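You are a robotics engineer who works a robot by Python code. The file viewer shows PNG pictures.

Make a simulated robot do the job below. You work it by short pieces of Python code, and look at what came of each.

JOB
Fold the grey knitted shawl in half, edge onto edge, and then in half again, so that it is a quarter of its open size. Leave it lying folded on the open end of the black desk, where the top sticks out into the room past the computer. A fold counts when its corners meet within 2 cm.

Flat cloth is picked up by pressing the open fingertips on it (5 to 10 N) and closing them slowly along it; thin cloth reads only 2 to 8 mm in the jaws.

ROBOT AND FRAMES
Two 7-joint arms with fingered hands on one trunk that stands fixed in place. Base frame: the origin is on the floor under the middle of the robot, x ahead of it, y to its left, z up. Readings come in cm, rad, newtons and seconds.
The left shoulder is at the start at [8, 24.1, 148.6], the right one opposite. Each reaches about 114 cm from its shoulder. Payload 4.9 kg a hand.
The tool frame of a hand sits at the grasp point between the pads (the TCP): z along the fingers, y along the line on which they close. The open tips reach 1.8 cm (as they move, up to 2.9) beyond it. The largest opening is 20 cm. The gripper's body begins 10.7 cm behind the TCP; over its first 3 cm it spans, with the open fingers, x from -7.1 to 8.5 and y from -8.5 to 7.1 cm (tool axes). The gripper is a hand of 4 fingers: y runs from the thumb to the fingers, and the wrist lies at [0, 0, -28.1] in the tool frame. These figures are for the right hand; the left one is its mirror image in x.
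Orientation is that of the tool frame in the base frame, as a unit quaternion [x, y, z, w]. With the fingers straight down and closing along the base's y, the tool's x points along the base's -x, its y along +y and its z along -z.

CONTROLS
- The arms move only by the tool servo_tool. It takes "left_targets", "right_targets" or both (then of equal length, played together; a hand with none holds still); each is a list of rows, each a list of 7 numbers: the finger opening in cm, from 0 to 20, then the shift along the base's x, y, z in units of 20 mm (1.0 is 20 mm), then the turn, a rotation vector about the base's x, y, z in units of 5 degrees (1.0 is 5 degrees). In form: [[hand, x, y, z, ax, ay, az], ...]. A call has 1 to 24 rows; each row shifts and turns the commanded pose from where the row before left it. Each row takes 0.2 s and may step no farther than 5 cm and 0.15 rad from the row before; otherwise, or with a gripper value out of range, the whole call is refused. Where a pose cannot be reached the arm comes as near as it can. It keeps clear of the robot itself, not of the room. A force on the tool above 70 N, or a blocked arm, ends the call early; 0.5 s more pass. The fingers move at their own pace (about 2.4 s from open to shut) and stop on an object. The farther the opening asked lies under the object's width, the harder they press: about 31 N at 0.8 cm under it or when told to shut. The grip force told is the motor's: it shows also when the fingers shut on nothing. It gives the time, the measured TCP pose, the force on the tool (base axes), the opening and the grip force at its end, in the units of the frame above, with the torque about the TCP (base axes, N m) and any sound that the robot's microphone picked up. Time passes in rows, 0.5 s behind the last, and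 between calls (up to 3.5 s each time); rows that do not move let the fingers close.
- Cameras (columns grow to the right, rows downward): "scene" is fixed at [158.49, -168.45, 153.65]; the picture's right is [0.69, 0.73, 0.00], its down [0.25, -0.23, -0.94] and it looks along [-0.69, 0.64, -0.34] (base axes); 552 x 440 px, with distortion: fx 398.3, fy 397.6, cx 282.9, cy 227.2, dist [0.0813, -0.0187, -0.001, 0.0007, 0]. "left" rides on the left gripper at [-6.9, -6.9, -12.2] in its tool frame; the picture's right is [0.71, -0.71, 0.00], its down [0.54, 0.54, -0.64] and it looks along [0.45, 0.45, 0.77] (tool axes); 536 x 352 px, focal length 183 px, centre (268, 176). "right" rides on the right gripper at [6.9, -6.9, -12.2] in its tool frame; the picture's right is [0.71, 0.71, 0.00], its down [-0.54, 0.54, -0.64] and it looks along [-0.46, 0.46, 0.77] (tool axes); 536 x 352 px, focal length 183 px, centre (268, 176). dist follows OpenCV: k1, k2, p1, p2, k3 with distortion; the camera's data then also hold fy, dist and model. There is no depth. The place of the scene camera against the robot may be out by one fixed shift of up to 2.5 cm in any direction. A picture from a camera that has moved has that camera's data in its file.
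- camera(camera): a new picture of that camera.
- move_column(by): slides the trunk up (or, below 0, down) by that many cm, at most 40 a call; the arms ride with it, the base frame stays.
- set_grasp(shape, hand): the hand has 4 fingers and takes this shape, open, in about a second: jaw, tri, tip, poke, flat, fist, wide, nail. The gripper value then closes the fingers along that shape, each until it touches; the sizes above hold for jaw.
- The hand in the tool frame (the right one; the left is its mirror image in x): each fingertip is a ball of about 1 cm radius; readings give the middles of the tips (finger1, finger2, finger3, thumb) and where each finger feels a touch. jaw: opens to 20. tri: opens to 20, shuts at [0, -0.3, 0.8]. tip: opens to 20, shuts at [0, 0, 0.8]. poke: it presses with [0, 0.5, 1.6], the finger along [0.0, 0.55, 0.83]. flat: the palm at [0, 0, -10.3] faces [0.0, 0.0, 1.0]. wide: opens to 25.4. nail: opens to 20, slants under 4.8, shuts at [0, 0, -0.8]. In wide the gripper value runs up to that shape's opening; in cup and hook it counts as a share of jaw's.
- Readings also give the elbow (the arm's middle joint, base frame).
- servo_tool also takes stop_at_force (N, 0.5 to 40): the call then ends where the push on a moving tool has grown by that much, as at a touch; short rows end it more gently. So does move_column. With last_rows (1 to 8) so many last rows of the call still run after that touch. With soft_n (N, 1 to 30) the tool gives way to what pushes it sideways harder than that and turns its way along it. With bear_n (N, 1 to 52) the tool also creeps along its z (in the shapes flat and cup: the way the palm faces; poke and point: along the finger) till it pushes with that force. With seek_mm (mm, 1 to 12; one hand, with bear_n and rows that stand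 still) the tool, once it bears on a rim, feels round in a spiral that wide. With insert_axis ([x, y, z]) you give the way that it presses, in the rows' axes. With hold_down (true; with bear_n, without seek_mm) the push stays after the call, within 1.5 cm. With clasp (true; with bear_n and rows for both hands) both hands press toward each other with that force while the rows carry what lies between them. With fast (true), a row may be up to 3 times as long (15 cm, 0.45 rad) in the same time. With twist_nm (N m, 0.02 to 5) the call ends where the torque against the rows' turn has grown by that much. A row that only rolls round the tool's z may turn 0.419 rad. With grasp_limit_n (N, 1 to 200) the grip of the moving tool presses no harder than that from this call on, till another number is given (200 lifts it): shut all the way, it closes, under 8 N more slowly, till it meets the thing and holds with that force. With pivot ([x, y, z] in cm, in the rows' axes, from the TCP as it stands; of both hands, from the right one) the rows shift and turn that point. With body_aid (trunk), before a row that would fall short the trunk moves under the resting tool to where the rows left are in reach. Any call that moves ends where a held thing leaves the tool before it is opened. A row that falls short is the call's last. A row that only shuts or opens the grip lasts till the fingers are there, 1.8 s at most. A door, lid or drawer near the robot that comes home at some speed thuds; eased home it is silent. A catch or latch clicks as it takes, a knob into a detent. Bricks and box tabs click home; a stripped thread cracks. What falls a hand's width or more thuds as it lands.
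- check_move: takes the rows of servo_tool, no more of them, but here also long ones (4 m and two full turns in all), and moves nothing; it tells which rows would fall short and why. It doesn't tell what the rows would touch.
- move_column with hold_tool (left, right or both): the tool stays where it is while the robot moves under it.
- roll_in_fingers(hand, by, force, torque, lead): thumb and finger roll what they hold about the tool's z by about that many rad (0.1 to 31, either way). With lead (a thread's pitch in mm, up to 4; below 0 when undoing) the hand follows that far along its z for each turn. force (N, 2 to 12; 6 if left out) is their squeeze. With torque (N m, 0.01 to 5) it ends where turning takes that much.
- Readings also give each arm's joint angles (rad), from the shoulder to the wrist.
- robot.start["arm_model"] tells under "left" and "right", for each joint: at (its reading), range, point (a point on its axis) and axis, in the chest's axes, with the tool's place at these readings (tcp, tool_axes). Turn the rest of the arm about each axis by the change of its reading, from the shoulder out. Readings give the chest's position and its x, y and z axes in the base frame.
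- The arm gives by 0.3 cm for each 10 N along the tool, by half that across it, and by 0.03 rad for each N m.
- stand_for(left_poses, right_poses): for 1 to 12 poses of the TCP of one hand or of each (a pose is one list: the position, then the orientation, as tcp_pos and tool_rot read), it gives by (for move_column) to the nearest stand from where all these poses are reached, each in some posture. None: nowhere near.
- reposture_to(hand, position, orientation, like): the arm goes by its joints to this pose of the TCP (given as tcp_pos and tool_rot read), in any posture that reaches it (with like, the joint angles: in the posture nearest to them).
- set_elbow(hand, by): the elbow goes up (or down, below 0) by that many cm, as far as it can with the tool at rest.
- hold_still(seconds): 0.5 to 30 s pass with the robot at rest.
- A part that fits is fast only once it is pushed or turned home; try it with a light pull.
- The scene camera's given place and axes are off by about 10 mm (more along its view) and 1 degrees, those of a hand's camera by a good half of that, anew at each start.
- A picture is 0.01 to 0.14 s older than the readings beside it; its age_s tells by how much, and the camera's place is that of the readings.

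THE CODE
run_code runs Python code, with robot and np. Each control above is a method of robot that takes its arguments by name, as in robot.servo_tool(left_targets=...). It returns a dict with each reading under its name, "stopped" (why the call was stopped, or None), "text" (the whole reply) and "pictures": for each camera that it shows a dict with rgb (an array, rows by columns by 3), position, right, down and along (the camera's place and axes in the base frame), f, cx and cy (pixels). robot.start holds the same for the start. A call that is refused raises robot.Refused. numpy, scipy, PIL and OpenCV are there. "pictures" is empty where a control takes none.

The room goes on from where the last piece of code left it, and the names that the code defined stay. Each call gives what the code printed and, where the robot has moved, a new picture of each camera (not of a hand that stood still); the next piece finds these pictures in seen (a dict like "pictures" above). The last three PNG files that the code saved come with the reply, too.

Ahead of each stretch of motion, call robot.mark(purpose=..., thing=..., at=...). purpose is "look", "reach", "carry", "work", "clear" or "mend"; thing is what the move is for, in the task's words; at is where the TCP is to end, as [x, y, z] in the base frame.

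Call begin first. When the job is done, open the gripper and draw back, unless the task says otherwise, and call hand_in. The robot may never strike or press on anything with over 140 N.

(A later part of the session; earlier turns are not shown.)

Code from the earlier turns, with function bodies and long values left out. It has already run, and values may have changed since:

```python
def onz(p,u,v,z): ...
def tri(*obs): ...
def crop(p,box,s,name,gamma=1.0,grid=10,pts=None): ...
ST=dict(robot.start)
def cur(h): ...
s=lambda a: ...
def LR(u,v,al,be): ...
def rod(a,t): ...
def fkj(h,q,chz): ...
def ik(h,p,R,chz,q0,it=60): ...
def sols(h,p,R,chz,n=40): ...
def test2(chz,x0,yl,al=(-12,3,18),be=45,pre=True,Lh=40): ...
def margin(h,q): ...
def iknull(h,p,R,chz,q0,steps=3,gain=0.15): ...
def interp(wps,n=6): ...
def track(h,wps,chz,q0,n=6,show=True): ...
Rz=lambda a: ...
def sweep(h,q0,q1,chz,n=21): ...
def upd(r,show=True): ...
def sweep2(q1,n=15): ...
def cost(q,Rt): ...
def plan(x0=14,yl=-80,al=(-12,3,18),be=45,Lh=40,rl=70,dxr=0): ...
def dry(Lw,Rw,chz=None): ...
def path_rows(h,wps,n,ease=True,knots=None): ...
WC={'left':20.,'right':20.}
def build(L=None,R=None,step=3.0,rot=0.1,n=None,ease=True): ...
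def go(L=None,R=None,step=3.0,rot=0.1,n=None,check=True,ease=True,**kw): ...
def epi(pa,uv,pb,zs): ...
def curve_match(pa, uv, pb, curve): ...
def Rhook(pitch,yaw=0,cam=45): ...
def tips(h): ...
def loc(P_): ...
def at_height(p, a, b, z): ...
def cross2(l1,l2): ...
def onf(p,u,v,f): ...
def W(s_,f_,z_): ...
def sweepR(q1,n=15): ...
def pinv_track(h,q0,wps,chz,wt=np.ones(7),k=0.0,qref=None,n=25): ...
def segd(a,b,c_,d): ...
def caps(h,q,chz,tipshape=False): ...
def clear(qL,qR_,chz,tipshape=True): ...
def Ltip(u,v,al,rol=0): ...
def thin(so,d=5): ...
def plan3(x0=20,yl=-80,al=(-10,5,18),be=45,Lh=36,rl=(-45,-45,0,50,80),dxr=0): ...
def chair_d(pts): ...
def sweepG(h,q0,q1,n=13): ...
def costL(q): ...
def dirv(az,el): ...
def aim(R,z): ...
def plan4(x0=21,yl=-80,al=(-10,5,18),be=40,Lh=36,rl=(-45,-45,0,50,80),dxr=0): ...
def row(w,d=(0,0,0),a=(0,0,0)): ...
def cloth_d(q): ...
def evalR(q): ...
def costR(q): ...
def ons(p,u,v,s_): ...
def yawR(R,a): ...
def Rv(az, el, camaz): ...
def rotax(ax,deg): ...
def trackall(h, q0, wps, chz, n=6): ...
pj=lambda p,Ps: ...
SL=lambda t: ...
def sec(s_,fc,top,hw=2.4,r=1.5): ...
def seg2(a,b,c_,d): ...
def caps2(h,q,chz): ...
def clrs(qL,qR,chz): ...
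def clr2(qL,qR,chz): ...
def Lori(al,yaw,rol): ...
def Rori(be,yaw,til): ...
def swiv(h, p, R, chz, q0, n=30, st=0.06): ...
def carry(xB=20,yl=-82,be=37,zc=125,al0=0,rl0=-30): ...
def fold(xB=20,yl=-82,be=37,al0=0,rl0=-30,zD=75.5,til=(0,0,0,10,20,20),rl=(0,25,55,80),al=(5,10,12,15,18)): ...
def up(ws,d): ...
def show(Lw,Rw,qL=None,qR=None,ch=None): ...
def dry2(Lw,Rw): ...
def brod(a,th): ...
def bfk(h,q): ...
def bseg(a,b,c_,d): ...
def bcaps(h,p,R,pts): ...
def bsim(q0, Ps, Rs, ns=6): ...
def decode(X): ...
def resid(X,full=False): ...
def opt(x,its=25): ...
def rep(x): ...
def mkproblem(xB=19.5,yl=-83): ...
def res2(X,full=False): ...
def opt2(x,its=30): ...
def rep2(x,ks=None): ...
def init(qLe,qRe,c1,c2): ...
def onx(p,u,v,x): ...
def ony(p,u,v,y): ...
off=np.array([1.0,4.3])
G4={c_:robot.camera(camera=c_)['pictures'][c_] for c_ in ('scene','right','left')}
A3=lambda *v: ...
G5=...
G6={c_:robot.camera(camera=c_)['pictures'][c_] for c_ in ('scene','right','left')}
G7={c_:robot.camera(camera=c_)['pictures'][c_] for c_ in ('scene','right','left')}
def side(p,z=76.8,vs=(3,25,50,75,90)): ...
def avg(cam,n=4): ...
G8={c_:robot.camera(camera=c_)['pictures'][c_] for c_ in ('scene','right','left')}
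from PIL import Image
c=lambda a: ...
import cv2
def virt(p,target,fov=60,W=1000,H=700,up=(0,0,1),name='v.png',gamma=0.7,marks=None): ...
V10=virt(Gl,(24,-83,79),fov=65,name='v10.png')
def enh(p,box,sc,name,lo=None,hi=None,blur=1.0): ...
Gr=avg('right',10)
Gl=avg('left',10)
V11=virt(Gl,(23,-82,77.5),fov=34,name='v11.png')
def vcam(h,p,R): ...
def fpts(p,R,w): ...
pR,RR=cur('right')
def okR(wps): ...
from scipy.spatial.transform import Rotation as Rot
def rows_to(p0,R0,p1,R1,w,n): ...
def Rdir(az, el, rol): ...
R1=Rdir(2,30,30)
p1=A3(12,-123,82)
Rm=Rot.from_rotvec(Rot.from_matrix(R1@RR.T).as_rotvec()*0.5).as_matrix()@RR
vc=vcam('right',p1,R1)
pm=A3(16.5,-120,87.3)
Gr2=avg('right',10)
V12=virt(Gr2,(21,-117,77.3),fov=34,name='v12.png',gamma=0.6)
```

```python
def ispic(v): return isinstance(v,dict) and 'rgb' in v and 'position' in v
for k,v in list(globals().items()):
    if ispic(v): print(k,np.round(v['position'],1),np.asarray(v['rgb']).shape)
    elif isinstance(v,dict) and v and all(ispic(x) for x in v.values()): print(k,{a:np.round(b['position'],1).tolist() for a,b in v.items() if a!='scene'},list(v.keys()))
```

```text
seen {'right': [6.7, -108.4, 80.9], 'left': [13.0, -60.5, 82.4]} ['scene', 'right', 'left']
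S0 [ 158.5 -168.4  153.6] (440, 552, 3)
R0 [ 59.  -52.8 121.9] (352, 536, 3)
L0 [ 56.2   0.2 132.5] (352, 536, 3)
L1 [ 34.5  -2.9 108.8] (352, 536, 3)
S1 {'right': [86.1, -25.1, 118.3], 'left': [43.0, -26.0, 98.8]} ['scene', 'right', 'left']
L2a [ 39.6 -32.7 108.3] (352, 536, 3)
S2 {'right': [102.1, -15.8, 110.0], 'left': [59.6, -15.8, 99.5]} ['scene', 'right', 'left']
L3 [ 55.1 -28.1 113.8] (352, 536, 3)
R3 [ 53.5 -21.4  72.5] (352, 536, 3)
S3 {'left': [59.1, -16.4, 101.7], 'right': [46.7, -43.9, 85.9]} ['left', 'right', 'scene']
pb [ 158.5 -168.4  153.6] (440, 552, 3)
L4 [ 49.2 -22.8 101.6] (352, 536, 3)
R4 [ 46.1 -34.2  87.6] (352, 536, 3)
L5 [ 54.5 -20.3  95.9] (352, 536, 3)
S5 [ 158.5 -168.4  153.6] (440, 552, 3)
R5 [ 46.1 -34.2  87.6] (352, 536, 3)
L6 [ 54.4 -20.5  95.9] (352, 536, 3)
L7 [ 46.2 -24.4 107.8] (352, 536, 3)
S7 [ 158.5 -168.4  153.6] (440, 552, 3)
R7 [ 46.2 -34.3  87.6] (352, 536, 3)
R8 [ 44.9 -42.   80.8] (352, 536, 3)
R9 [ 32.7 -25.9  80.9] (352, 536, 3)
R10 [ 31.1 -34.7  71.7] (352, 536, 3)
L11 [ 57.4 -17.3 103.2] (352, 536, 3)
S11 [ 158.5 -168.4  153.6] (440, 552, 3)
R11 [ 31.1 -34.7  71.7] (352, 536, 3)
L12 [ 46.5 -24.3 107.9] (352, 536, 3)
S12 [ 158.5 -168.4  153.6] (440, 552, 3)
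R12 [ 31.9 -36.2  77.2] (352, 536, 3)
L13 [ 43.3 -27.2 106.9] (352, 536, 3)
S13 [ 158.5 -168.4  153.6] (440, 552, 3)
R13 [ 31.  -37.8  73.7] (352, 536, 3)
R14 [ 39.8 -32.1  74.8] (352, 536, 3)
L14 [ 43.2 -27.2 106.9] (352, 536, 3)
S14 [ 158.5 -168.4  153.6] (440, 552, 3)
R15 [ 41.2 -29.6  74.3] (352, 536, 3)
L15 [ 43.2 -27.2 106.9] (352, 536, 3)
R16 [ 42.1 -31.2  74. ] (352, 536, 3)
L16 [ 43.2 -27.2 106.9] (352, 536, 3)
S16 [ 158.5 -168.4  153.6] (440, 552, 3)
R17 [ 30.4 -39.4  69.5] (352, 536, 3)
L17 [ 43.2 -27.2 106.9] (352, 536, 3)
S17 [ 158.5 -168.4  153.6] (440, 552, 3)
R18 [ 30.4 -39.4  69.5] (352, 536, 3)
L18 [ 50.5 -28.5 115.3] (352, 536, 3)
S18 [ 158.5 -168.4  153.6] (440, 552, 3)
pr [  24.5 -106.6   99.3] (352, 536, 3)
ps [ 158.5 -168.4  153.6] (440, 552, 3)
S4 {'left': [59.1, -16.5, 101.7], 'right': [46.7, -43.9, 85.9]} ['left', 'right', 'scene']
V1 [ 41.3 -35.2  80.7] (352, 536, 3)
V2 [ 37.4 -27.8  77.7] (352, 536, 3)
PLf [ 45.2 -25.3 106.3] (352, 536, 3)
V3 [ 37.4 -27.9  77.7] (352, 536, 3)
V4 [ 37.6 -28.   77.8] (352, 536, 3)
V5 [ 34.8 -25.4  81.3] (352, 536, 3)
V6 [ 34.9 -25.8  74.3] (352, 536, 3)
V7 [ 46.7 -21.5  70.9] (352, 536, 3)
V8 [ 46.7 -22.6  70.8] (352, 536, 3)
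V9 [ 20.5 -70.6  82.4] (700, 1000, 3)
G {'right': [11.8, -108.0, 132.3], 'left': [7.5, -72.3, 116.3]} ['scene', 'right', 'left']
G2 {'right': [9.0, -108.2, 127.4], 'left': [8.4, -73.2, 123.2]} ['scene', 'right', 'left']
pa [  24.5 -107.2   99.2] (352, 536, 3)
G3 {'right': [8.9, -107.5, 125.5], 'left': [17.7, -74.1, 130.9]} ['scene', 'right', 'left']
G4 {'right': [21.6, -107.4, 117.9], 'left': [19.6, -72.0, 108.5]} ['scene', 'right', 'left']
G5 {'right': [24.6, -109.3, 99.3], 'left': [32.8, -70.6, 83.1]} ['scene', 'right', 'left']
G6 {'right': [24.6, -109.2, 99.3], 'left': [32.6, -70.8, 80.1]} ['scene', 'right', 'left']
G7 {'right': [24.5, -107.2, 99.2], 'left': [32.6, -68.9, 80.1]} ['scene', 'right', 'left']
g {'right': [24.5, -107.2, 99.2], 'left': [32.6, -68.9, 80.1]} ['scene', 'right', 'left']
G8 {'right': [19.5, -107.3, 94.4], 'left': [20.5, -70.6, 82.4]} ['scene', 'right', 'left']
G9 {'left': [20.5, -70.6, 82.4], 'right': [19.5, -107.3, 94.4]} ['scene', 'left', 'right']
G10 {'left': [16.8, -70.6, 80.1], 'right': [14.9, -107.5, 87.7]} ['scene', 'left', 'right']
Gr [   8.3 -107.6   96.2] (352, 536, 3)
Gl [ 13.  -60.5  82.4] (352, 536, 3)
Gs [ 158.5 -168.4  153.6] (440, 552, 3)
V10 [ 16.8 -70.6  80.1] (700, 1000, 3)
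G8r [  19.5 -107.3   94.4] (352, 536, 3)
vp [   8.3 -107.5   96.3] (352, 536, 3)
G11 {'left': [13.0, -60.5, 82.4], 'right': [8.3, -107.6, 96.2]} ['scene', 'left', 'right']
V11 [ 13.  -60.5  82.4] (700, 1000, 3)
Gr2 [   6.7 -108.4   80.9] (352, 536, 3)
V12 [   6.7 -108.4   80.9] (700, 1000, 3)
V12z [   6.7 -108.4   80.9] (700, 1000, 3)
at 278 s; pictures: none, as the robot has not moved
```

```python
def ortho(p,x0,x1,y0,y1,z,sc=20,gamma=0.6):
    xs=np.arange(x0,x1,1/sc); ys=np.arange(y1,y0,-1/sc)
    XX,YY=np.meshgrid(xs,ys); d=np.stack([XX,YY,np.full_like(XX,z)],-1)-np.array(p['position'])
    a=d@np.array(p['along']); a=np.where(a>1e-3,a,1e-3)
    mx=(p['f']*(d@np.array(p['right']))/a+p['cx']-0.5).astype(np.float32); my=(p['f']*(d@np.array(p['down']))/a+p['cy']-0.5).astype(np.float32)
    im=cv2.remap(np.asarray(p['rgb']).astype(np.float32),mx,my,cv2.INTER_CUBIC)
    im=np.ascontiguousarray((255*np.clip(im/255,0,1)**gamma).astype(np.uint8))
    for x in range(int(np.ceil(x0/2))*2,int(x1),2):
        cv2.line(im,(int((x-x0)*sc),0),(int((x-x0)*sc),6),(255,0,0),1); cv2.putText(im,str(x),(int((x-x0)*sc)+1,16),0,0.35,(255,0,0),1)
    for y in range(int(np.ceil(y0/2))*2,int(y1),2):
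        cv2.line(im,(0,int((y1-y)*sc)),(6,int((y1-y)*sc)),(255,0,0),1); cv2.putText(im,str(y),(7,int((y1-y)*sc)+4),0,0.35,(255,0,0),1)
    return im
Image.fromarray(np.hstack([ortho(Gk['right'],16,36,-126,-100,76.7,sc=16) for Gk in (G4,G5,G7,G8)])).save('o1.png')
Image.fromarray(np.vstack([np.hstack([np.asarray(Gk[k]['rgb']).astype(np.uint8) for k in ('left','right')]) for Gk in (G4,G6,G7)])).save('o2.png')
```

```text
at 278 s; pictures: o1.png, o2.png
```

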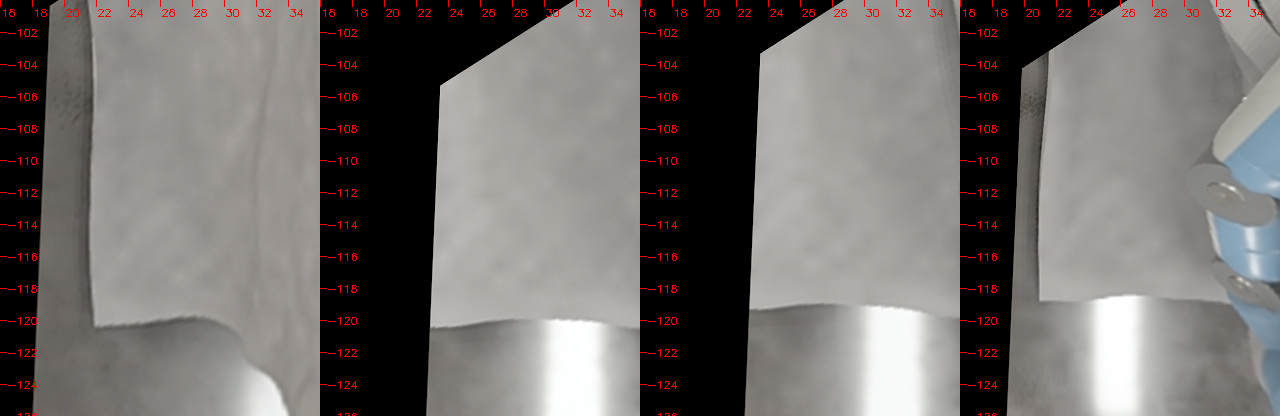

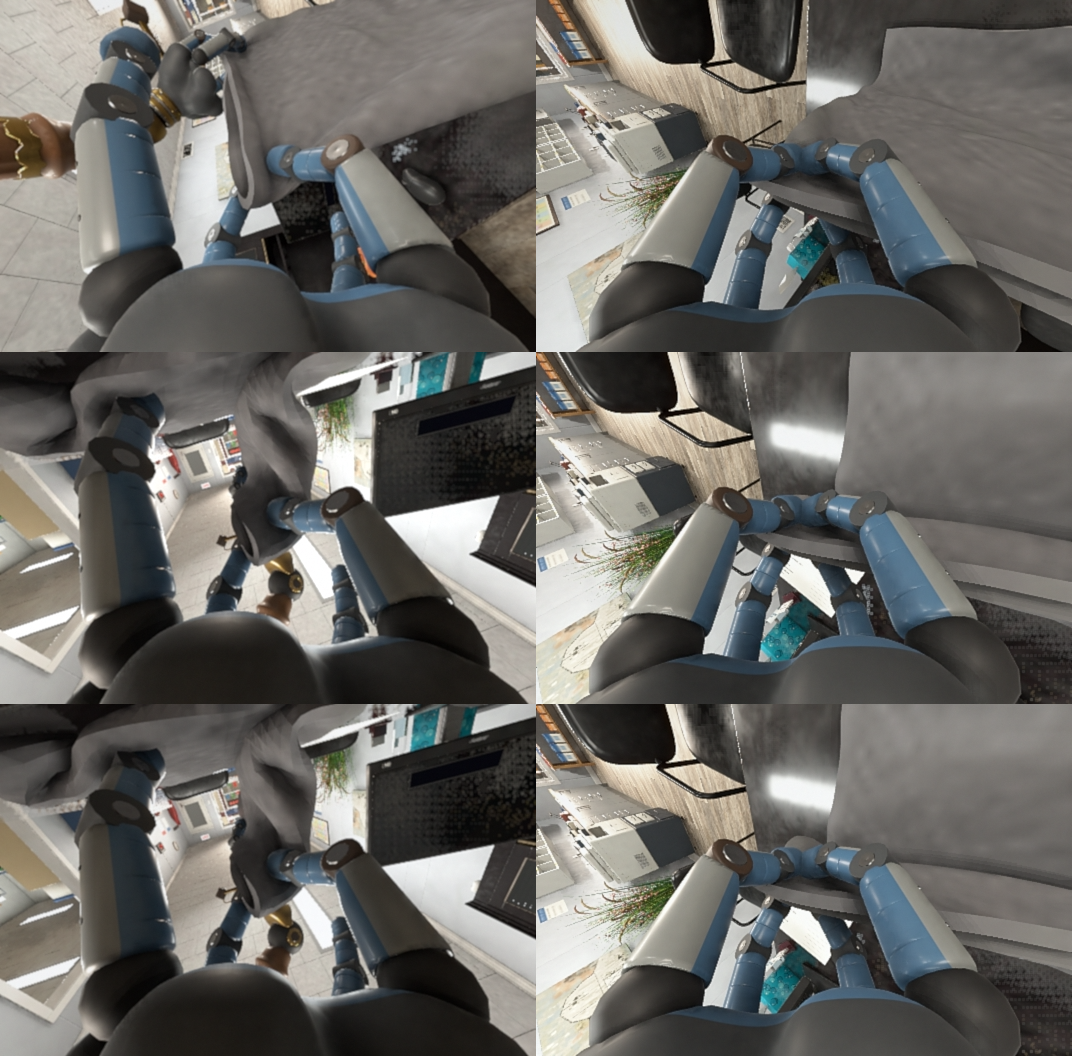

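```python
ims=[]
for nm,Gk in (('G4',G4),('G5',G5),('G6',G6),('G7',G7),('G8',G8)):
    o=ortho(Gk['right'],20,36,-123,-107,77.0,sc=16,gamma=1.0).astype(float).mean(2)
    reg=o[20:150,70:160]; m=np.median(reg)
    ims.append(np.clip((o/m-0.9)/0.3,0,1)*255)
    prof=o[:,70:150].mean(1)/m
    print(nm,' '.join(f'{int(prof[int((-107-y)*16)]*100):4d}' for y in np.arange(-113,-121.5,-0.5)))
print('y ',' '.join(f'{-y-100:4.1f}' for y in np.arange(-113,-121.5,-0.5)))
Image.fromarray(np.hstack(ims).astype(np.uint8)).save('o1.png')
```

```text
G4  102  102  103  103  104  104  103  104  103  102  103  105  108  114   60   56   60
G5  103  103  103  103  103  103  102  102  102  102  102  104  106  109   79   64   67
G6  104  103  104  103  103  103  102  101  101  101  102  103  105  108   78   64   66
G7  101  101  101  102  101  100  100  100  100  102  104  106   65   65   67   70   72
G8  101  102  104  105  105  107  108  109  114  117  119  177  182  184  185  185  185
y  13.0 13.5 14.0 14.5 15.0 15.5 16.0 16.5 17.0 17.5 18.0 18.5 19.0 19.5 20.0 20.5 21.0
at 278 s; pictures: o1.png
```

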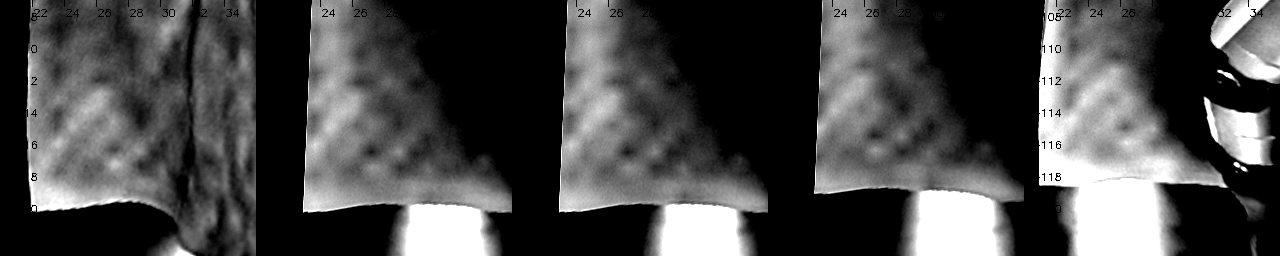

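```python
def toolray(h,u,v):
    sg=1 if h=='right' else -1
    o=A3(6.9*sg,-6.9,-12.2); rt=A3(0.707,0.707*sg,0); dn=A3(-0.543*sg,0.543,-0.64); al=A3(-0.453*sg,0.453,0.768)
    return o,al+rt*(u-268)/183+dn*(v-176)/183
def ony_t(h,u,v,y=0):
    o,d=toolray(h,u,v); return o+d*(y-o[1])/d[1]
print('right w10: tip',np.round(ony_t('right',325,118),1),'dist',np.round(ony_t('right',348,106,-1.0),1),'mid',np.round(ony_t('right',402,123,-1.2),1))
print('right w3: tip',np.round(ony_t('right',290,148),1),'dist',np.round(ony_t('right',304,139,-1.0),1),'mid',np.round(ony_t('right',348,149,-1.2),1))
print('left f1: tip',np.round(ony_t('left',130,50),1),'dist',np.round(ony_t('left',135,54,-1.0),1),'mid',np.round(ony_t('left',121,104,-1.2),1))
print('left now f1: tip',np.round(ony_t('left',40,20),1),'dist',np.round(ony_t('left',72,28,-1.0),1),'mid',np.round(ony_t('left',110,103,-1.2),1))
print(np.round(tips('left'),1)); print({k:ST[k] for k in ST if 'fingertips' in k})
am=robot.start['arm_model']['right']; print(am if len(str(am))<2500 else str(am)[:2500])
im=Image.fromarray(np.asarray(Gl['rgb']).astype(np.uint8)); im.resize((1072,704),Image.LANCZOS).save('gl.png')
```

```text
right w10: tip [6.1 0.  1.2] dist [ 7.6 -1.  -1.4] mid [ 8.5 -1.2 -5.5]
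right w3: tip [2.6 0.  0.9] dist [ 4.4 -1.  -1.2] mid [ 6.4 -1.2 -5. ]
left f1: tip [-12.    0.    1.4] dist [-11.   -1.   -0.5] mid [-9.2 -1.2 -5. ]
left now f1: tip [-14.    0.   -1.8] dist [-12.6  -1.   -2.4] mid [-9.4 -1.2 -5.3]
[[  7.9 -74.6  85. ]
 [ 22.6 -74.9  87.4]
 [ 36.4 -69.3  85.1]
 [ 22.1 -72.8  81.4]]
{'left_fingertips': [[-14.29, -0.04, -1.04], [0.04, 3.16, 0.81], [14.61, 0.01, -1.27], [-0.01, -3.13, 0.85]], 'right_fingertips': [[2.35, 0.03, 0.83], [0.04, 2.38, 0.84], [-2.4, -0.01, 0.78], [-0.07, -2.47, 0.83]]}
{'at': [1.08786, 0.91071, -1.12382, 1.72788, 0.90827, -2.0169, -1.24285], 'range': [[-1.8675, 1.8675], [-1.15192, 2.16421], [-2.56563, 2.56563], [0.03491, 2.56563], [-2.86234, 2.86234], [-2.00713, 2.00713], [-3.00197, 3.00197]], 'point': [[7.42, -23.63, 11.14], [7.46, -23.66, 0.11], [12.41, -33.07, -8.07], [27.78, -54.26, -25.73], [41.13, -53.14, -22.25], [65.03, -44.93, -10.03], [65.07, -44.97, -17.03]], 'axis': [[0.0036, -0.0029, -1.0], [-0.8856, -0.4644, -0.0019], [0.3691, -0.7014, -0.6097], [-0.1285, -0.6883, 0.7139], [0.8514, 0.2926, 0.4354], [0.3219, -0.9468, 0.0068], [0.0062, -0.0051, -1.0]], 'slides': [False, False, False, False, False, False, False], 'tcp': [65.2, -45.07, -38.1], 'tool_axes': [[-1.0, 0.0002, -0.0062], [0.0002, 1.0, -0.0051], [0.0062, -0.0051, -1.0]]}
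at 278 s; pictures: gl.png
```

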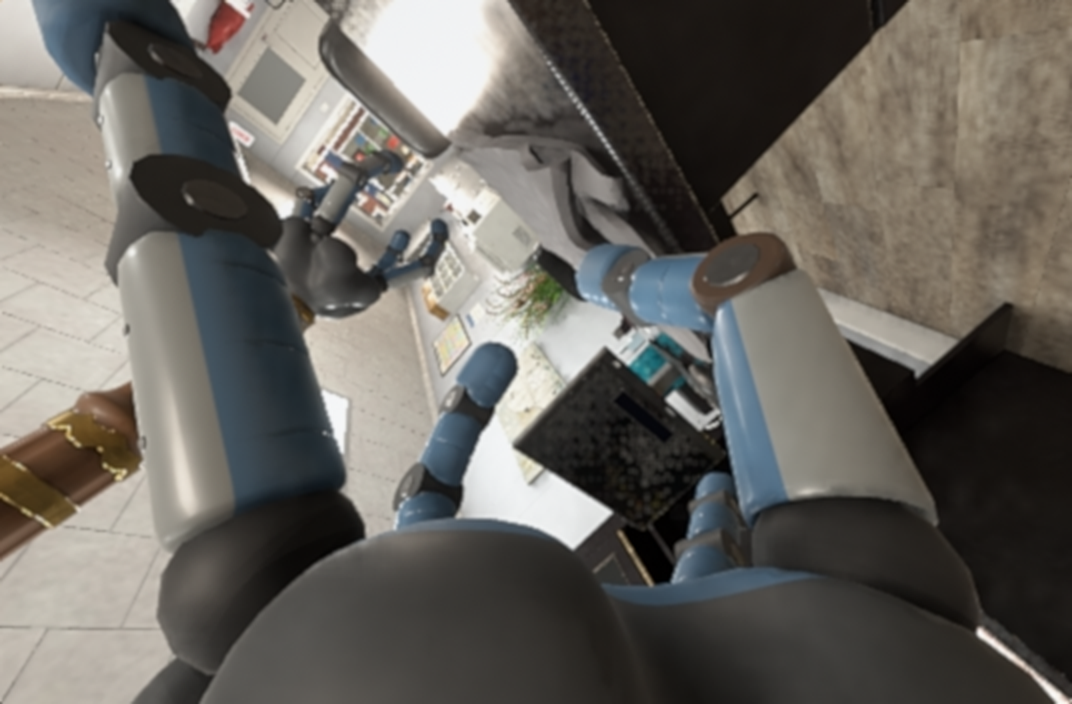

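```python
pR,RR=cur('right'); pL,RL=cur('left')
F1R=A3(14.5,0,-1.1); F1L=A3(-14.3,0,-1.05); F3L=A3(14.6,0,-1.25)
def chk(h,wps,p0=None,R0=None):
    p0_,R0_=cur(h); rows=[]
    for p_,R_,w_,n_ in wps:
        rows+=rows_to(p0_,R0_,p_,R_,w_,n_); p0_,R0_=np.array(p_),R_
    return robot.check_move(**{h+'_targets':rows})['text'].split('\n')[0][:170]
for az,el,rol in [(8,34,45),(10,37,45),(12,40,45),(5,37,40)]:
    R=Rdir(az,el,rol); t0=A3(21.8,-121.7,76.5); P0=t0-R@F1R
    link=R@A3(4.9,0,4.3); link/=np.linalg.norm(link)
    print((az,el,rol),np.round(P0,1),'link',np.round(link,2),'wrist',np.round(P0-28.1*R[:,2],1),chk('right',[(P0+A3(0,0,4.5),R,3,8),(P0,R,3,3),(P0+A3(0,3,0),R,3,2),(P0+A3(0,3,6),R,3,2),(P0+A3(0,6,3),R,3,2)]))
    vc=vcam('right',P0,R); print('   px',np.round(pj(vc,[t0,A3(21,-118.8,77),A3(21,-116.8,77)]),0).tolist())
for nm,F,al,yw,rol in [('f1',F1L,18,18,130),('f1',F1L,12,20,130),('f1',F1L,12,20,140),('f3',F3L,20,10,50),('f3',F3L,20,15,45)]:
    R=Lori(al,yw,rol); t0=A3(24.1,-80.4,77.3); P0=t0-R@F
    link=R@A3(4.9*np.sign(F[0]),0,4.3); link/=np.linalg.norm(link)
    print(nm,(al,yw,rol),np.round(P0,1),'link',np.round(link,2),'thumb',np.round(P0+R@A3(0,-3.1,0.85),1),np.round(P0+R@A3(0,-6.9,-5),1),chk('left',[(P0+A3(0,0.5,3),R,4.5,8),(P0,R,4.5,2),(P0+A3(-2.5,0,0),R,4.5,2),(P0+A3(-1.5,-4,2),R,4.5,2)]))
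```

```text
(8, 34, 45) [  23.1 -130.6   87.9] link [ 0.02 -0.13 -0.99] wrist [  19.8 -107.6  103.6] every row is in reach
   px [[497.0, 9.0], [640.0, -50.0], [852.0, -120.0]]
(10, 37, 45) [  23.5 -131.2   87.4] link [ 0.01 -0.07 -1.  ] wrist [  19.6 -109.1  104.3] every row is in reach
   px [[497.0, 9.0], [644.0, -51.0], [854.0, -120.0]]
(12, 40, 45) [  23.9 -131.6   86.9] link [ 0.   -0.02 -1.  ] wrist [  19.4 -110.6  105. ] right hand would fall short: row 8 (row 8: the arm is stretched; short by 1.0 cm and 0.017 rad; another posture of the arm reaches the last pose; with body_aid the robot 
   px [[497.0, 9.0], [647.0, -52.0], [853.0, -118.0]]
(5, 37, 40) [  21.4 -131.3   87.4] link [ 0.07 -0.07 -0.99] wrist [  19.4 -109.   104.3] every row is in reach
   px [[497.0, 9.0], [641.0, -63.0], [872.0, -160.0]]
f1 (18, 18, 130) [ 35.7 -80.7  85.7] link [-0.4  -0.63 -0.66] thumb [ 37.6 -80.1  83.2] [ 37.9 -73.2  82.2] every row is in reach
f1 (12, 20, 130) [ 35.4 -79.4  86.1] link [-0.35 -0.71 -0.61] thumb [ 37.4 -79.1  83.6] [ 37.5 -72.3  81.9] every row is in reach
f1 (12, 20, 140) [ 33.9 -80.4  87.8] link [-0.27 -0.66 -0.7 ] thumb [ 36.2 -79.9  85.7] [ 36.8 -73.1  84.5] every row is in reach
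f3 (20, 10, 50) [ 13.8 -86.7  85.7] link [ 0.65 -0.35 -0.68] thumb [ 11.9 -87.   83.2] [  8.3 -81.   82.4] left hand would fall short: row 13, 14 (row 13: the arm is stretched; short by 2.0 cm and 0.0 rad; no clear posture reaches the last pose from here; with body_aid the rob
f3 (20, 15, 45) [ 15.3 -87.6  86.6] link [ 0.63 -0.29 -0.73] thumb [ 13.2 -88.2  84.2] [  9.  -82.7  83.7] left hand would fall short: row 7, 8, 13, 14 (row 7: the arm would meet the other arm; short by 0.6 cm and 0.035 rad; no clear posture reaches the last pose from here; wi
at 278 s; pictures: scene
```

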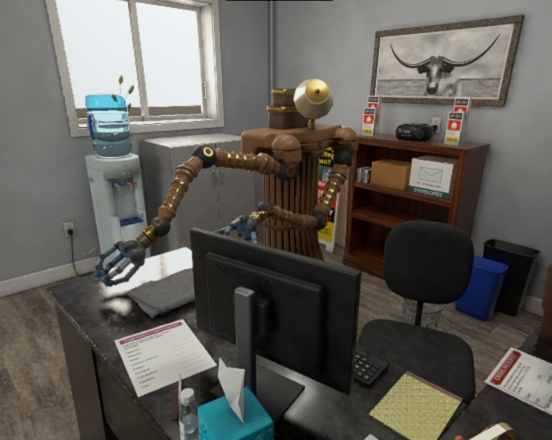

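```python
F1L0=A3(-11.54,0,0.67)
Qt=A3(23.9,-79.7,75.5); Pc=A3(21.2,-81.5,77.3)
for F,nm in ((F1L0,'w0'),(F1L,'w4')):
  for al,yw,rol in [(22,16,125),(25,16,130),(28,16,135),(20,18,140)]:
    R=Lori(al,yw,rol); t0=A3(24.1,-80.4,77.3); P0=t0-R@F
    out=[]
    for dh in (A3(0,0,0),A3(0,1.5,2.5),A3(-3,3,2)):
        vc=vcam('left',P0+dh,R); out.append(np.round(pj(vc,[Qt,Pc]),0).tolist())
    print(nm,(al,yw,rol),np.round(P0,1),'cam',np.round(vcam('left',P0,R)['position'],1),'thumbk',np.round(P0+R@A3(0,-5.6,-5),1),out,chk('left',[(P0+A3(0,0.5,3),R,4.5,8),(P0,R,4.5,2),(P0+A3(-2.5,0,0),R,4.5,2),(P0+A3(-1.5,-3.5,2),R,4.5,2)])[:90])
```

```text
w0 (22, 16, 125) [ 33.7 -79.6  83.7] cam [ 28.  -65.7  79.3] thumbk [ 35.  -72.6  81.3] [[[120.0, 16.0], [78.0, 49.0]], [[127.0, -26.0], [86.0, 10.0]], [[187.0, 16.0], [149.0, 42.0]]] every row is in reach
w0 (25, 16, 130) [ 33.3 -80.4  84.3] cam [ 28.3 -66.   80.7] thumbk [ 35.  -73.3  82.5] [[[118.0, 15.0], [81.0, 55.0]], [[124.0, -22.0], [88.0, 18.0]], [[184.0, 16.0], [150.0, 47.0]]] every row is in reach
w0 (28, 16, 135) [ 32.8 -81.3  84.8] cam [ 28.6 -66.5  81.9] thumbk [ 34.9 -74.1  83.7] [[[116.0, 15.0], [84.0, 60.0]], [[122.0, -18.0], [91.0, 27.0]], [[182.0, 17.0], [151.0, 52.0]]] left hand would fall short: row 14 (row 14: the arm would meet the other arm; short by 1.2
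w0 (20, 18, 140) [ 31.9 -80.4  85.8] cam [ 28.1 -66.1  80.9] thumbk [ 34.1 -73.4  84.2] [[[110.0, 15.0], [85.0, 64.0]], [[107.0, -27.0], [83.0, 26.0]], [[173.0, 3.0], [145.0, 43.0]]] every row is in reach
w4 (22, 16, 125) [ 36.5 -81.1  84.5] cam [ 30.7 -67.2  80.2] thumbk [ 37.8 -74.1  82.1] [[[17.0, -52.0], [-25.0, 1.0]], [[33.0, -103.0], [-7.0, -47.0]], [[131.0, -31.0], [90.0, 5.0]]] left hand would fall short: row 14 (row 14: the arm is stretched; short by 0.7 cm and 0.0 
w4 (25, 16, 130) [ 36.  -82.   85.2] cam [ 31.  -67.7  81.5] thumbk [ 37.7 -74.9  83.4] [[[15.0, -52.0], [-19.0, 9.0]], [[32.0, -96.0], [-1.0, -34.0]], [[129.0, -30.0], [93.0, 12.0]]] left hand would fall short: row 14 (row 14: the arm is stretched; short by 2.1 cm and 0.0 
w4 (28, 16, 135) [ 35.4 -83.1  85.7] cam [ 31.2 -68.3  82.8] thumbk [ 37.5 -75.9  84.6] [[[13.0, -52.0], [-13.0, 17.0]], [[32.0, -88.0], [5.0, -21.0]], [[127.0, -29.0], [95.0, 18.0]]] left hand would fall short: row 10, 13, 14 (row 10: the arm would meet the other arm; shor
w4 (20, 18, 140) [ 34.3 -82.1  87.2] cam [ 30.5 -67.7  82.3] thumbk [ 36.6 -75.1  85.6] [[[2.0, -54.0], [-11.0, 23.0]], [[5.0, -106.0], [-8.0, -24.0]], [[112.0, -50.0], [87.0, 7.0]]] left hand would fall short: row 14 (row 14: the arm is stretched; short by 0.7 cm and 0.0
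at 278 s; pictures: scene
```

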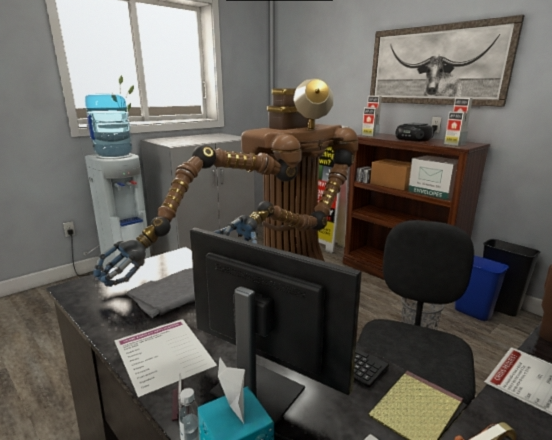

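```python
RRp=Rdir(8,35,45); tR0=A3(21.8,-121.9,76.5); PR0=tR0-RRp@F1R
RLp=Lori(22,16,125); tL0=A3(24.1,-80.4,77.3); PL0=tL0-RLp@F1L0
Rw=[(PR0+A3(0,0,4.5),RRp,3)]; Lw=[(PL0+A3(-1.6,2.6,1.7),RLp,0)]
print(dry2(Lw,Rw))
robot.mark(purpose="mend",thing="corners of the folded shawl",at=np.round(PR0+A3(0,0,4.5),1).tolist())
r=go(L=Lw,R=Rw,n=11)
if r is not None and r.get('stopped') is None and np.linalg.norm(cur('right')[0]-Rw[0][0])<1:
    r=robot.set_grasp(shape='tip',hand='right'); upd(r); WC['right']=r['right_gripper_width']
    print(r['right_gripper_width'],r['right_fingertips'],r['left_fingertips'])
print(np.round(tips('right'),1)); print(np.round(tips('left'),1))
G13={k:avg(k,6) for k in ('scene','left','right')}
V13=virt(G13['left'],(23,-81,77.5),fov=45,name='v13.png',marks=[Qt,Pc,tips('left')[0]])
crop(G13['scene'],(95,255,175,325),12,'s13.png',gamma=0.7)
```

```text
every row is in reach
t 281.2 stopped None chest [0.12, -0.64, 109.72]
  left [32.16, -76.89, 85.43] F [0.0, 0.4, 0.6] w 0.0 g 30.6 q [-1.112, 0.942, -0.499, 1.054, 0.058, -0.763, -0.237] elb [23.12, -11.21, 86.11]
  right [23.1, -130.99, 92.16] F [-0.6, -0.2, 0.0] w 2.99 g 0.0 q [1.681, 1.737, -2.176, 0.634, 1.665, -0.473, -0.958] elb [6.51, -68.47, 114.92]
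   left joints allow a turn about the tool's z of : [4.538, -4.538]
   right joints allow a turn about the tool's z of : [4.014, -1.92]
t 282.1 stopped None chest [0.12, -0.64, 109.72]
  left [32.16, -76.89, 85.43] F [-0.7, -1.2, 0.3] w 0.0 g 31.2 q [-1.112, 0.942, -0.499, 1.054, 0.058, -0.763, -0.237] elb [23.12, -11.21, 86.11]
  right [23.11, -130.98, 92.16] F [-0.1, 0.4, -0.4] w 19.22 g 0.1 q [1.681, 1.737, -2.176, 0.634, 1.667, -0.475, -0.958] elb [6.51, -68.47, 114.92]
19.22 [[13.82, 0.03, -0.66], [0.04, 10.81, 0.9], [-13.98, -0.05, -0.79], [-0.01, -10.76, 0.88]] [[-11.54, 0.03, 0.55], [0.06, 0.71, 0.86], [11.45, 0.02, 0.66], [0.0, -0.52, 0.74]]
[[  22.  -122.6   81.2]
 [  33.9 -130.2   91.6]
 [  24.  -138.3  104.1]
 [  12.6 -133.2   91.6]]
[[ 22.5 -77.5  79.1]
 [ 32.1 -78.   85.7]
 [ 42.  -77.3  91.3]
 [ 32.6 -77.3  84.8]]
at 282 s; pictures: scene, right, left, v13.png, s13.png
```

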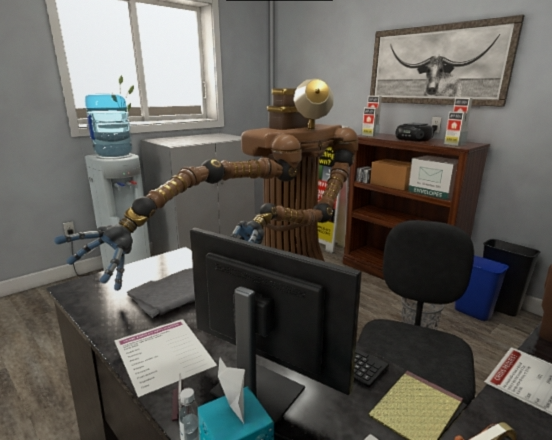

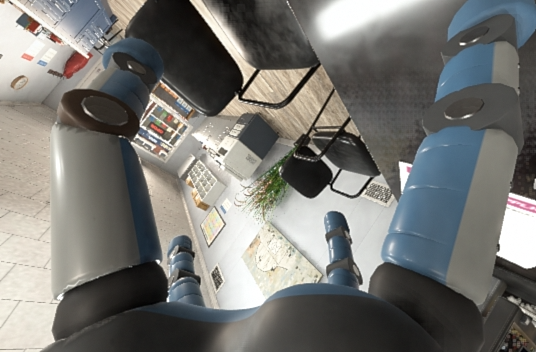

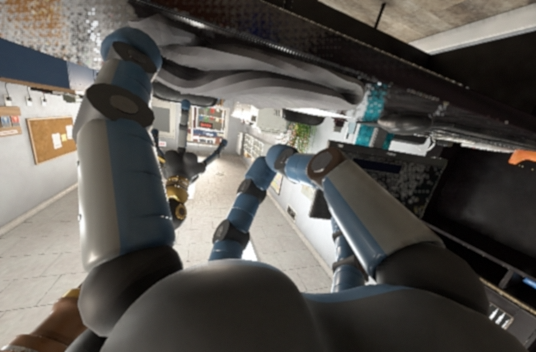

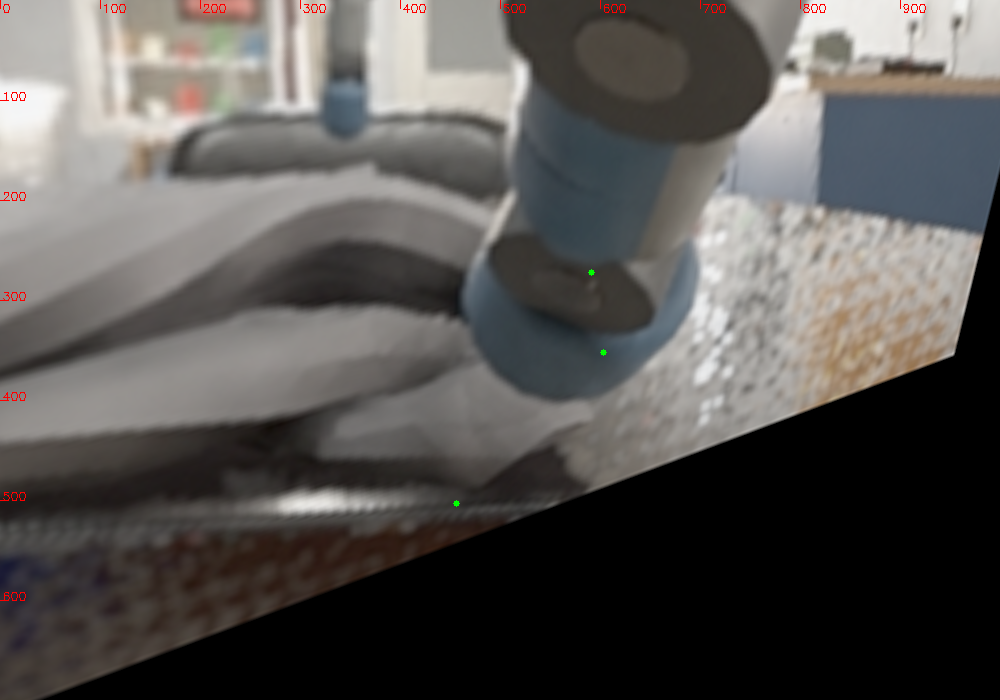

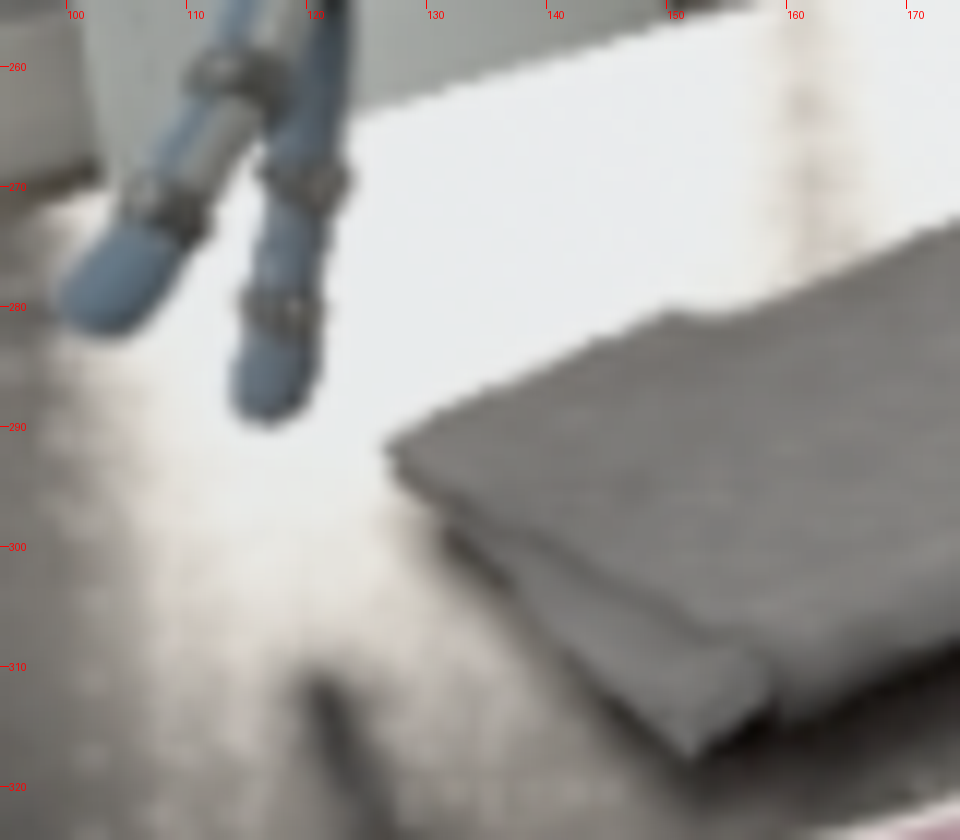

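```python
Gs=G13['scene']
pR,RR=cur('right')
t14=pR+RR@F1R
print('f1 pred',np.round(t14,1),np.round(pj(Gs,[t14,tips('right')[0],tips('right')[1]])-np.array(off),1))
for zd in (75.5,76):
    m=t14.copy(); m[2]=2*zd-(t14[2]-1.0); print('mirror of tip bottom',zd,np.round(pj(Gs,[m])-np.array(off),1))
print('A1 pred',np.round(pj(Gs,[A3(21.86,-119,78.1),A3(20.4,-118.7,77.3),A3(21,-118.8,76.1)])-np.array(off),1))
print('Q',tri((V11,372,520),(V10,395,603),(V13,480,484)))
print('Qleft',tri((V11,260,462),(V10,318,520),(V13,322,448)))
print('arch',tri((V11,320,215),(V13,365,200)))
print('hump',tri((V11,320,318),(V13,340,307)))
print('right finger seen by left',np.round(pj(V13,[t14]),0))
V13w=virt(G13['left'],(31,-81,77.5),fov=85,W=1200,H=500,name='v13.png')
```

```text
f1 pred [  21.9 -121.9   80.9] [[119.6 287.8]
 [117.6 287.9]
 [104.5 280.5]]
mirror of tip bottom 75.5 [[123. 311.]]
mirror of tip bottom 76 [[122.7 308.7]]
A1 pred [[128.3 291.8]
 [127.7 292. ]
 [128.5 295.5]]
Q (array([ 23.6 , -79.25,  75.72]), [0.13245980096318882, 0.08378254896726423, 0.1995615805077676])
Qleft (array([ 25.81, -79.98,  76.22]), [0.26213429865270926, 0.12517458205140752, 0.14357901957707325])
arch (array([ 25.06, -80.36,  79.73]), [0.14440959292654945, 0.14440959292654099])
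hump (array([ 25.42, -80.91,  78.12]), [0.1391038234265633, 0.13910382342654282])
right finger seen by left [[362. 118.]]
at 282 s; pictures: v13.png
```

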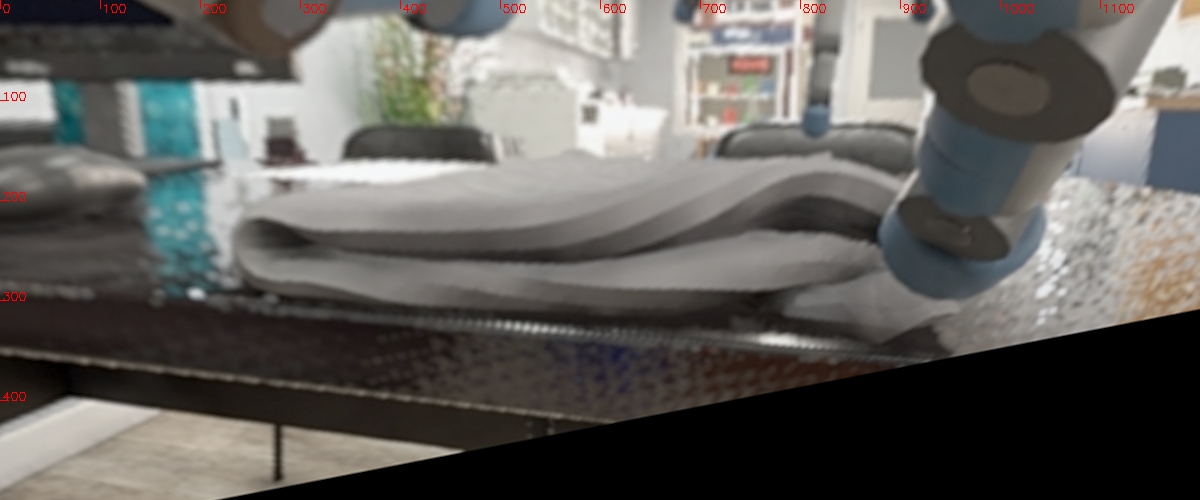

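```python
robot.mark(purpose="mend",thing="overhanging corner layers of the shawl",at=[23.0,-127.6,87.5])
Z3=(0,0,0)
rows=[row(20,(-0.1,0.2,-1.5),Z3),row(20,(-0.1,0.1,-1.5),Z3),row(20,(0,0,-0.8),Z3)]+[row(20,(0,0,-0.3),Z3)]*6
r=robot.servo_tool(right_targets=rows,stop_at_force=2,last_rows=None) if False else robot.servo_tool(right_targets=rows,stop_at_force=2)
upd(r); WC['right']=20
print(r['stopped'],r['right_fingertips'][0],np.round(tips('right')[0],2))
```

```text
t 284.7 stopped stopped in row 5 (right hand): the force on the tool changed by as much as was asked; the commanded pose now lies on the row's line, as far along as the tool got chest [0.12, -0.64, 109.72]
  left [32.15, -76.91, 85.43] F [0.6, 0.2, 0.4] w 0.0 g 31.4 q [-1.112, 0.942, -0.499, 1.054, 0.058, -0.763, -0.237] elb [23.08, -11.26, 86.38]
  right [22.87, -130.69, 88.14] F [-0.2, -0.6, 0.1] w 19.97 g 0.1 q [1.686, 1.698, -2.19, 0.648, 1.6, -0.436, -0.894] elb [6.46, -68.81, 112.93]
   right joints allow a turn about the tool's z of : [4.014, -2.094]
   stopped in row 5 (right hand) : the force on the tool changed by as much as was asked; the commanded pose now lies on the row's line, as far along as the tool got
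stopped in row 5 (right hand): the force on the tool changed by as much as was asked; the commanded pose now lies on the row's line, as far along as the tool got [14.47, 0.01, -1.23] [  21.62 -121.46   77.  ]
at 285 s; pictures: scene, right
```

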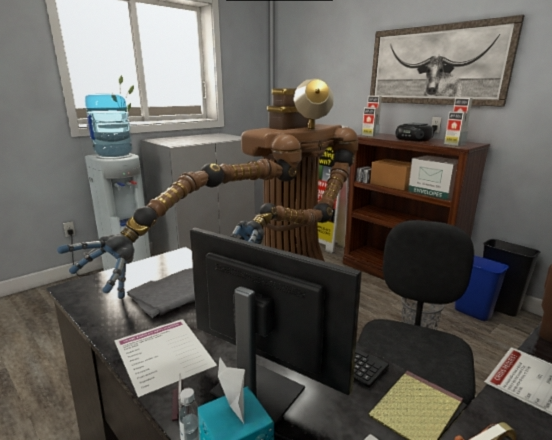

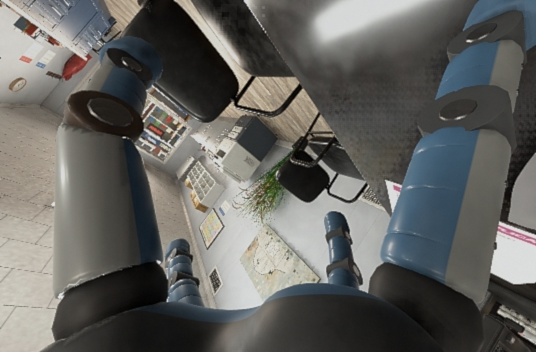

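```python
G14=avg('scene',10)
crop(G14,(108,275,168,325),16,'s14.png',gamma=0.7,grid=5)
V14=virt(avg('left',6),(22,-121,78),fov=16,name='v14.png')
```

```text
at 285 s; pictures: s14.png, v14.png
```

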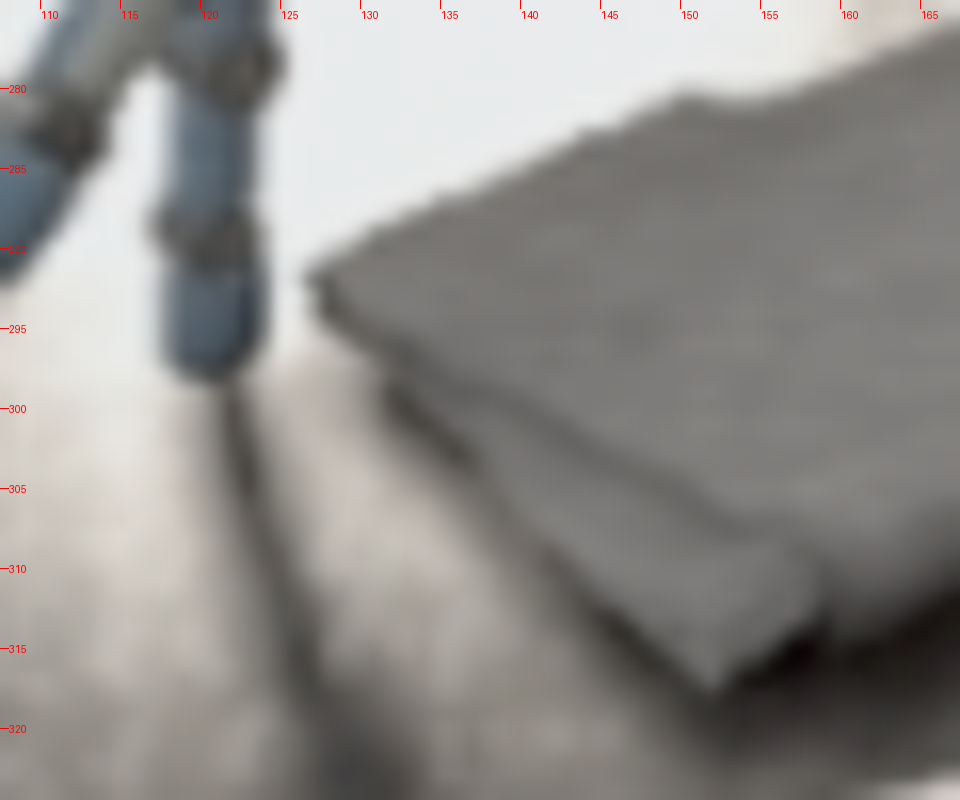

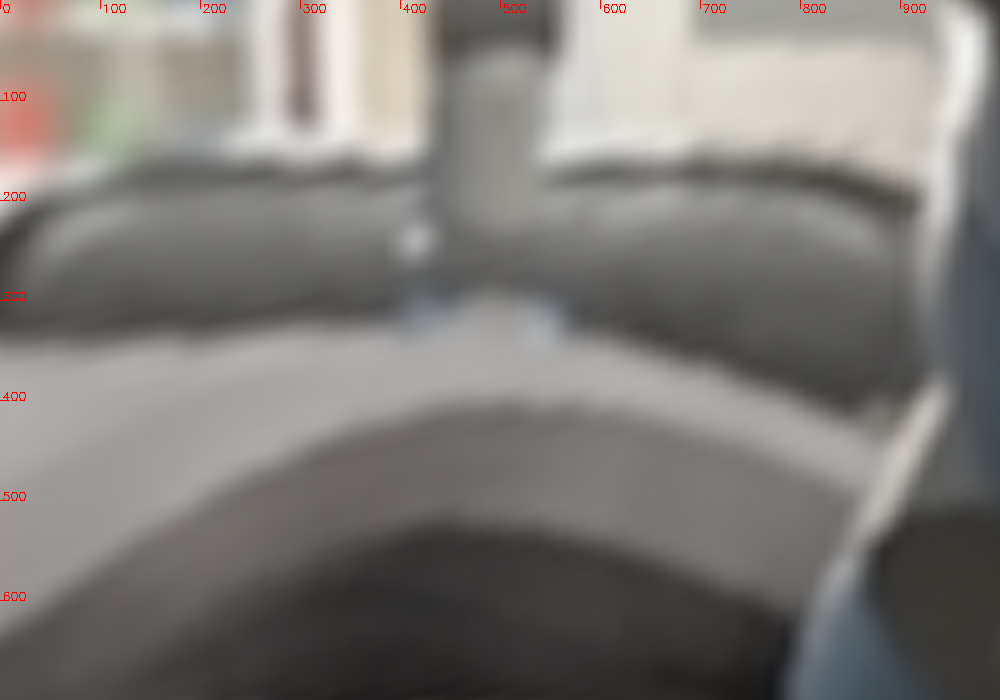

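```python
rows=[row(20,(0.1,0.4,0),Z3),row(20,(0.1,0.5,0),Z3),row(20,(0,0.5,0),Z3),row(20,(0,0.5,0),Z3),row(20,(0,0.4,0),Z3),row(20,(0,0.3,0),Z3)]
r=robot.servo_tool(right_targets=rows,stop_at_force=6); upd(r)
print(r['stopped'],np.round(tips('right')[0],2))
G15=avg('scene',10)
crop(G15,(108,270,178,325),14,'s15.png',gamma=0.7,grid=5)
```

```text
t 286.4 stopped None chest [0.12, -0.63, 109.72]
  left [32.16, -76.9, 85.43] F [-0.1, 0.0, 0.2] w 0.0 g 30.9 q [-1.112, 0.942, -0.499, 1.054, 0.058, -0.763, -0.237] elb [23.08, -11.26, 86.38]
  right [23.12, -128.19, 88.17] F [-0.6, -0.8, 0.2] w 19.97 g 0.0 q [1.735, 1.789, -2.286, 0.862, 1.41, -0.401, -0.579] elb [3.98, -68.4, 116.9]
   right joints allow a turn about the tool's z of : [4.538, -2.269]
None [  21.84 -119.32   76.96]
at 287 s; pictures: scene, right, s15.png
```

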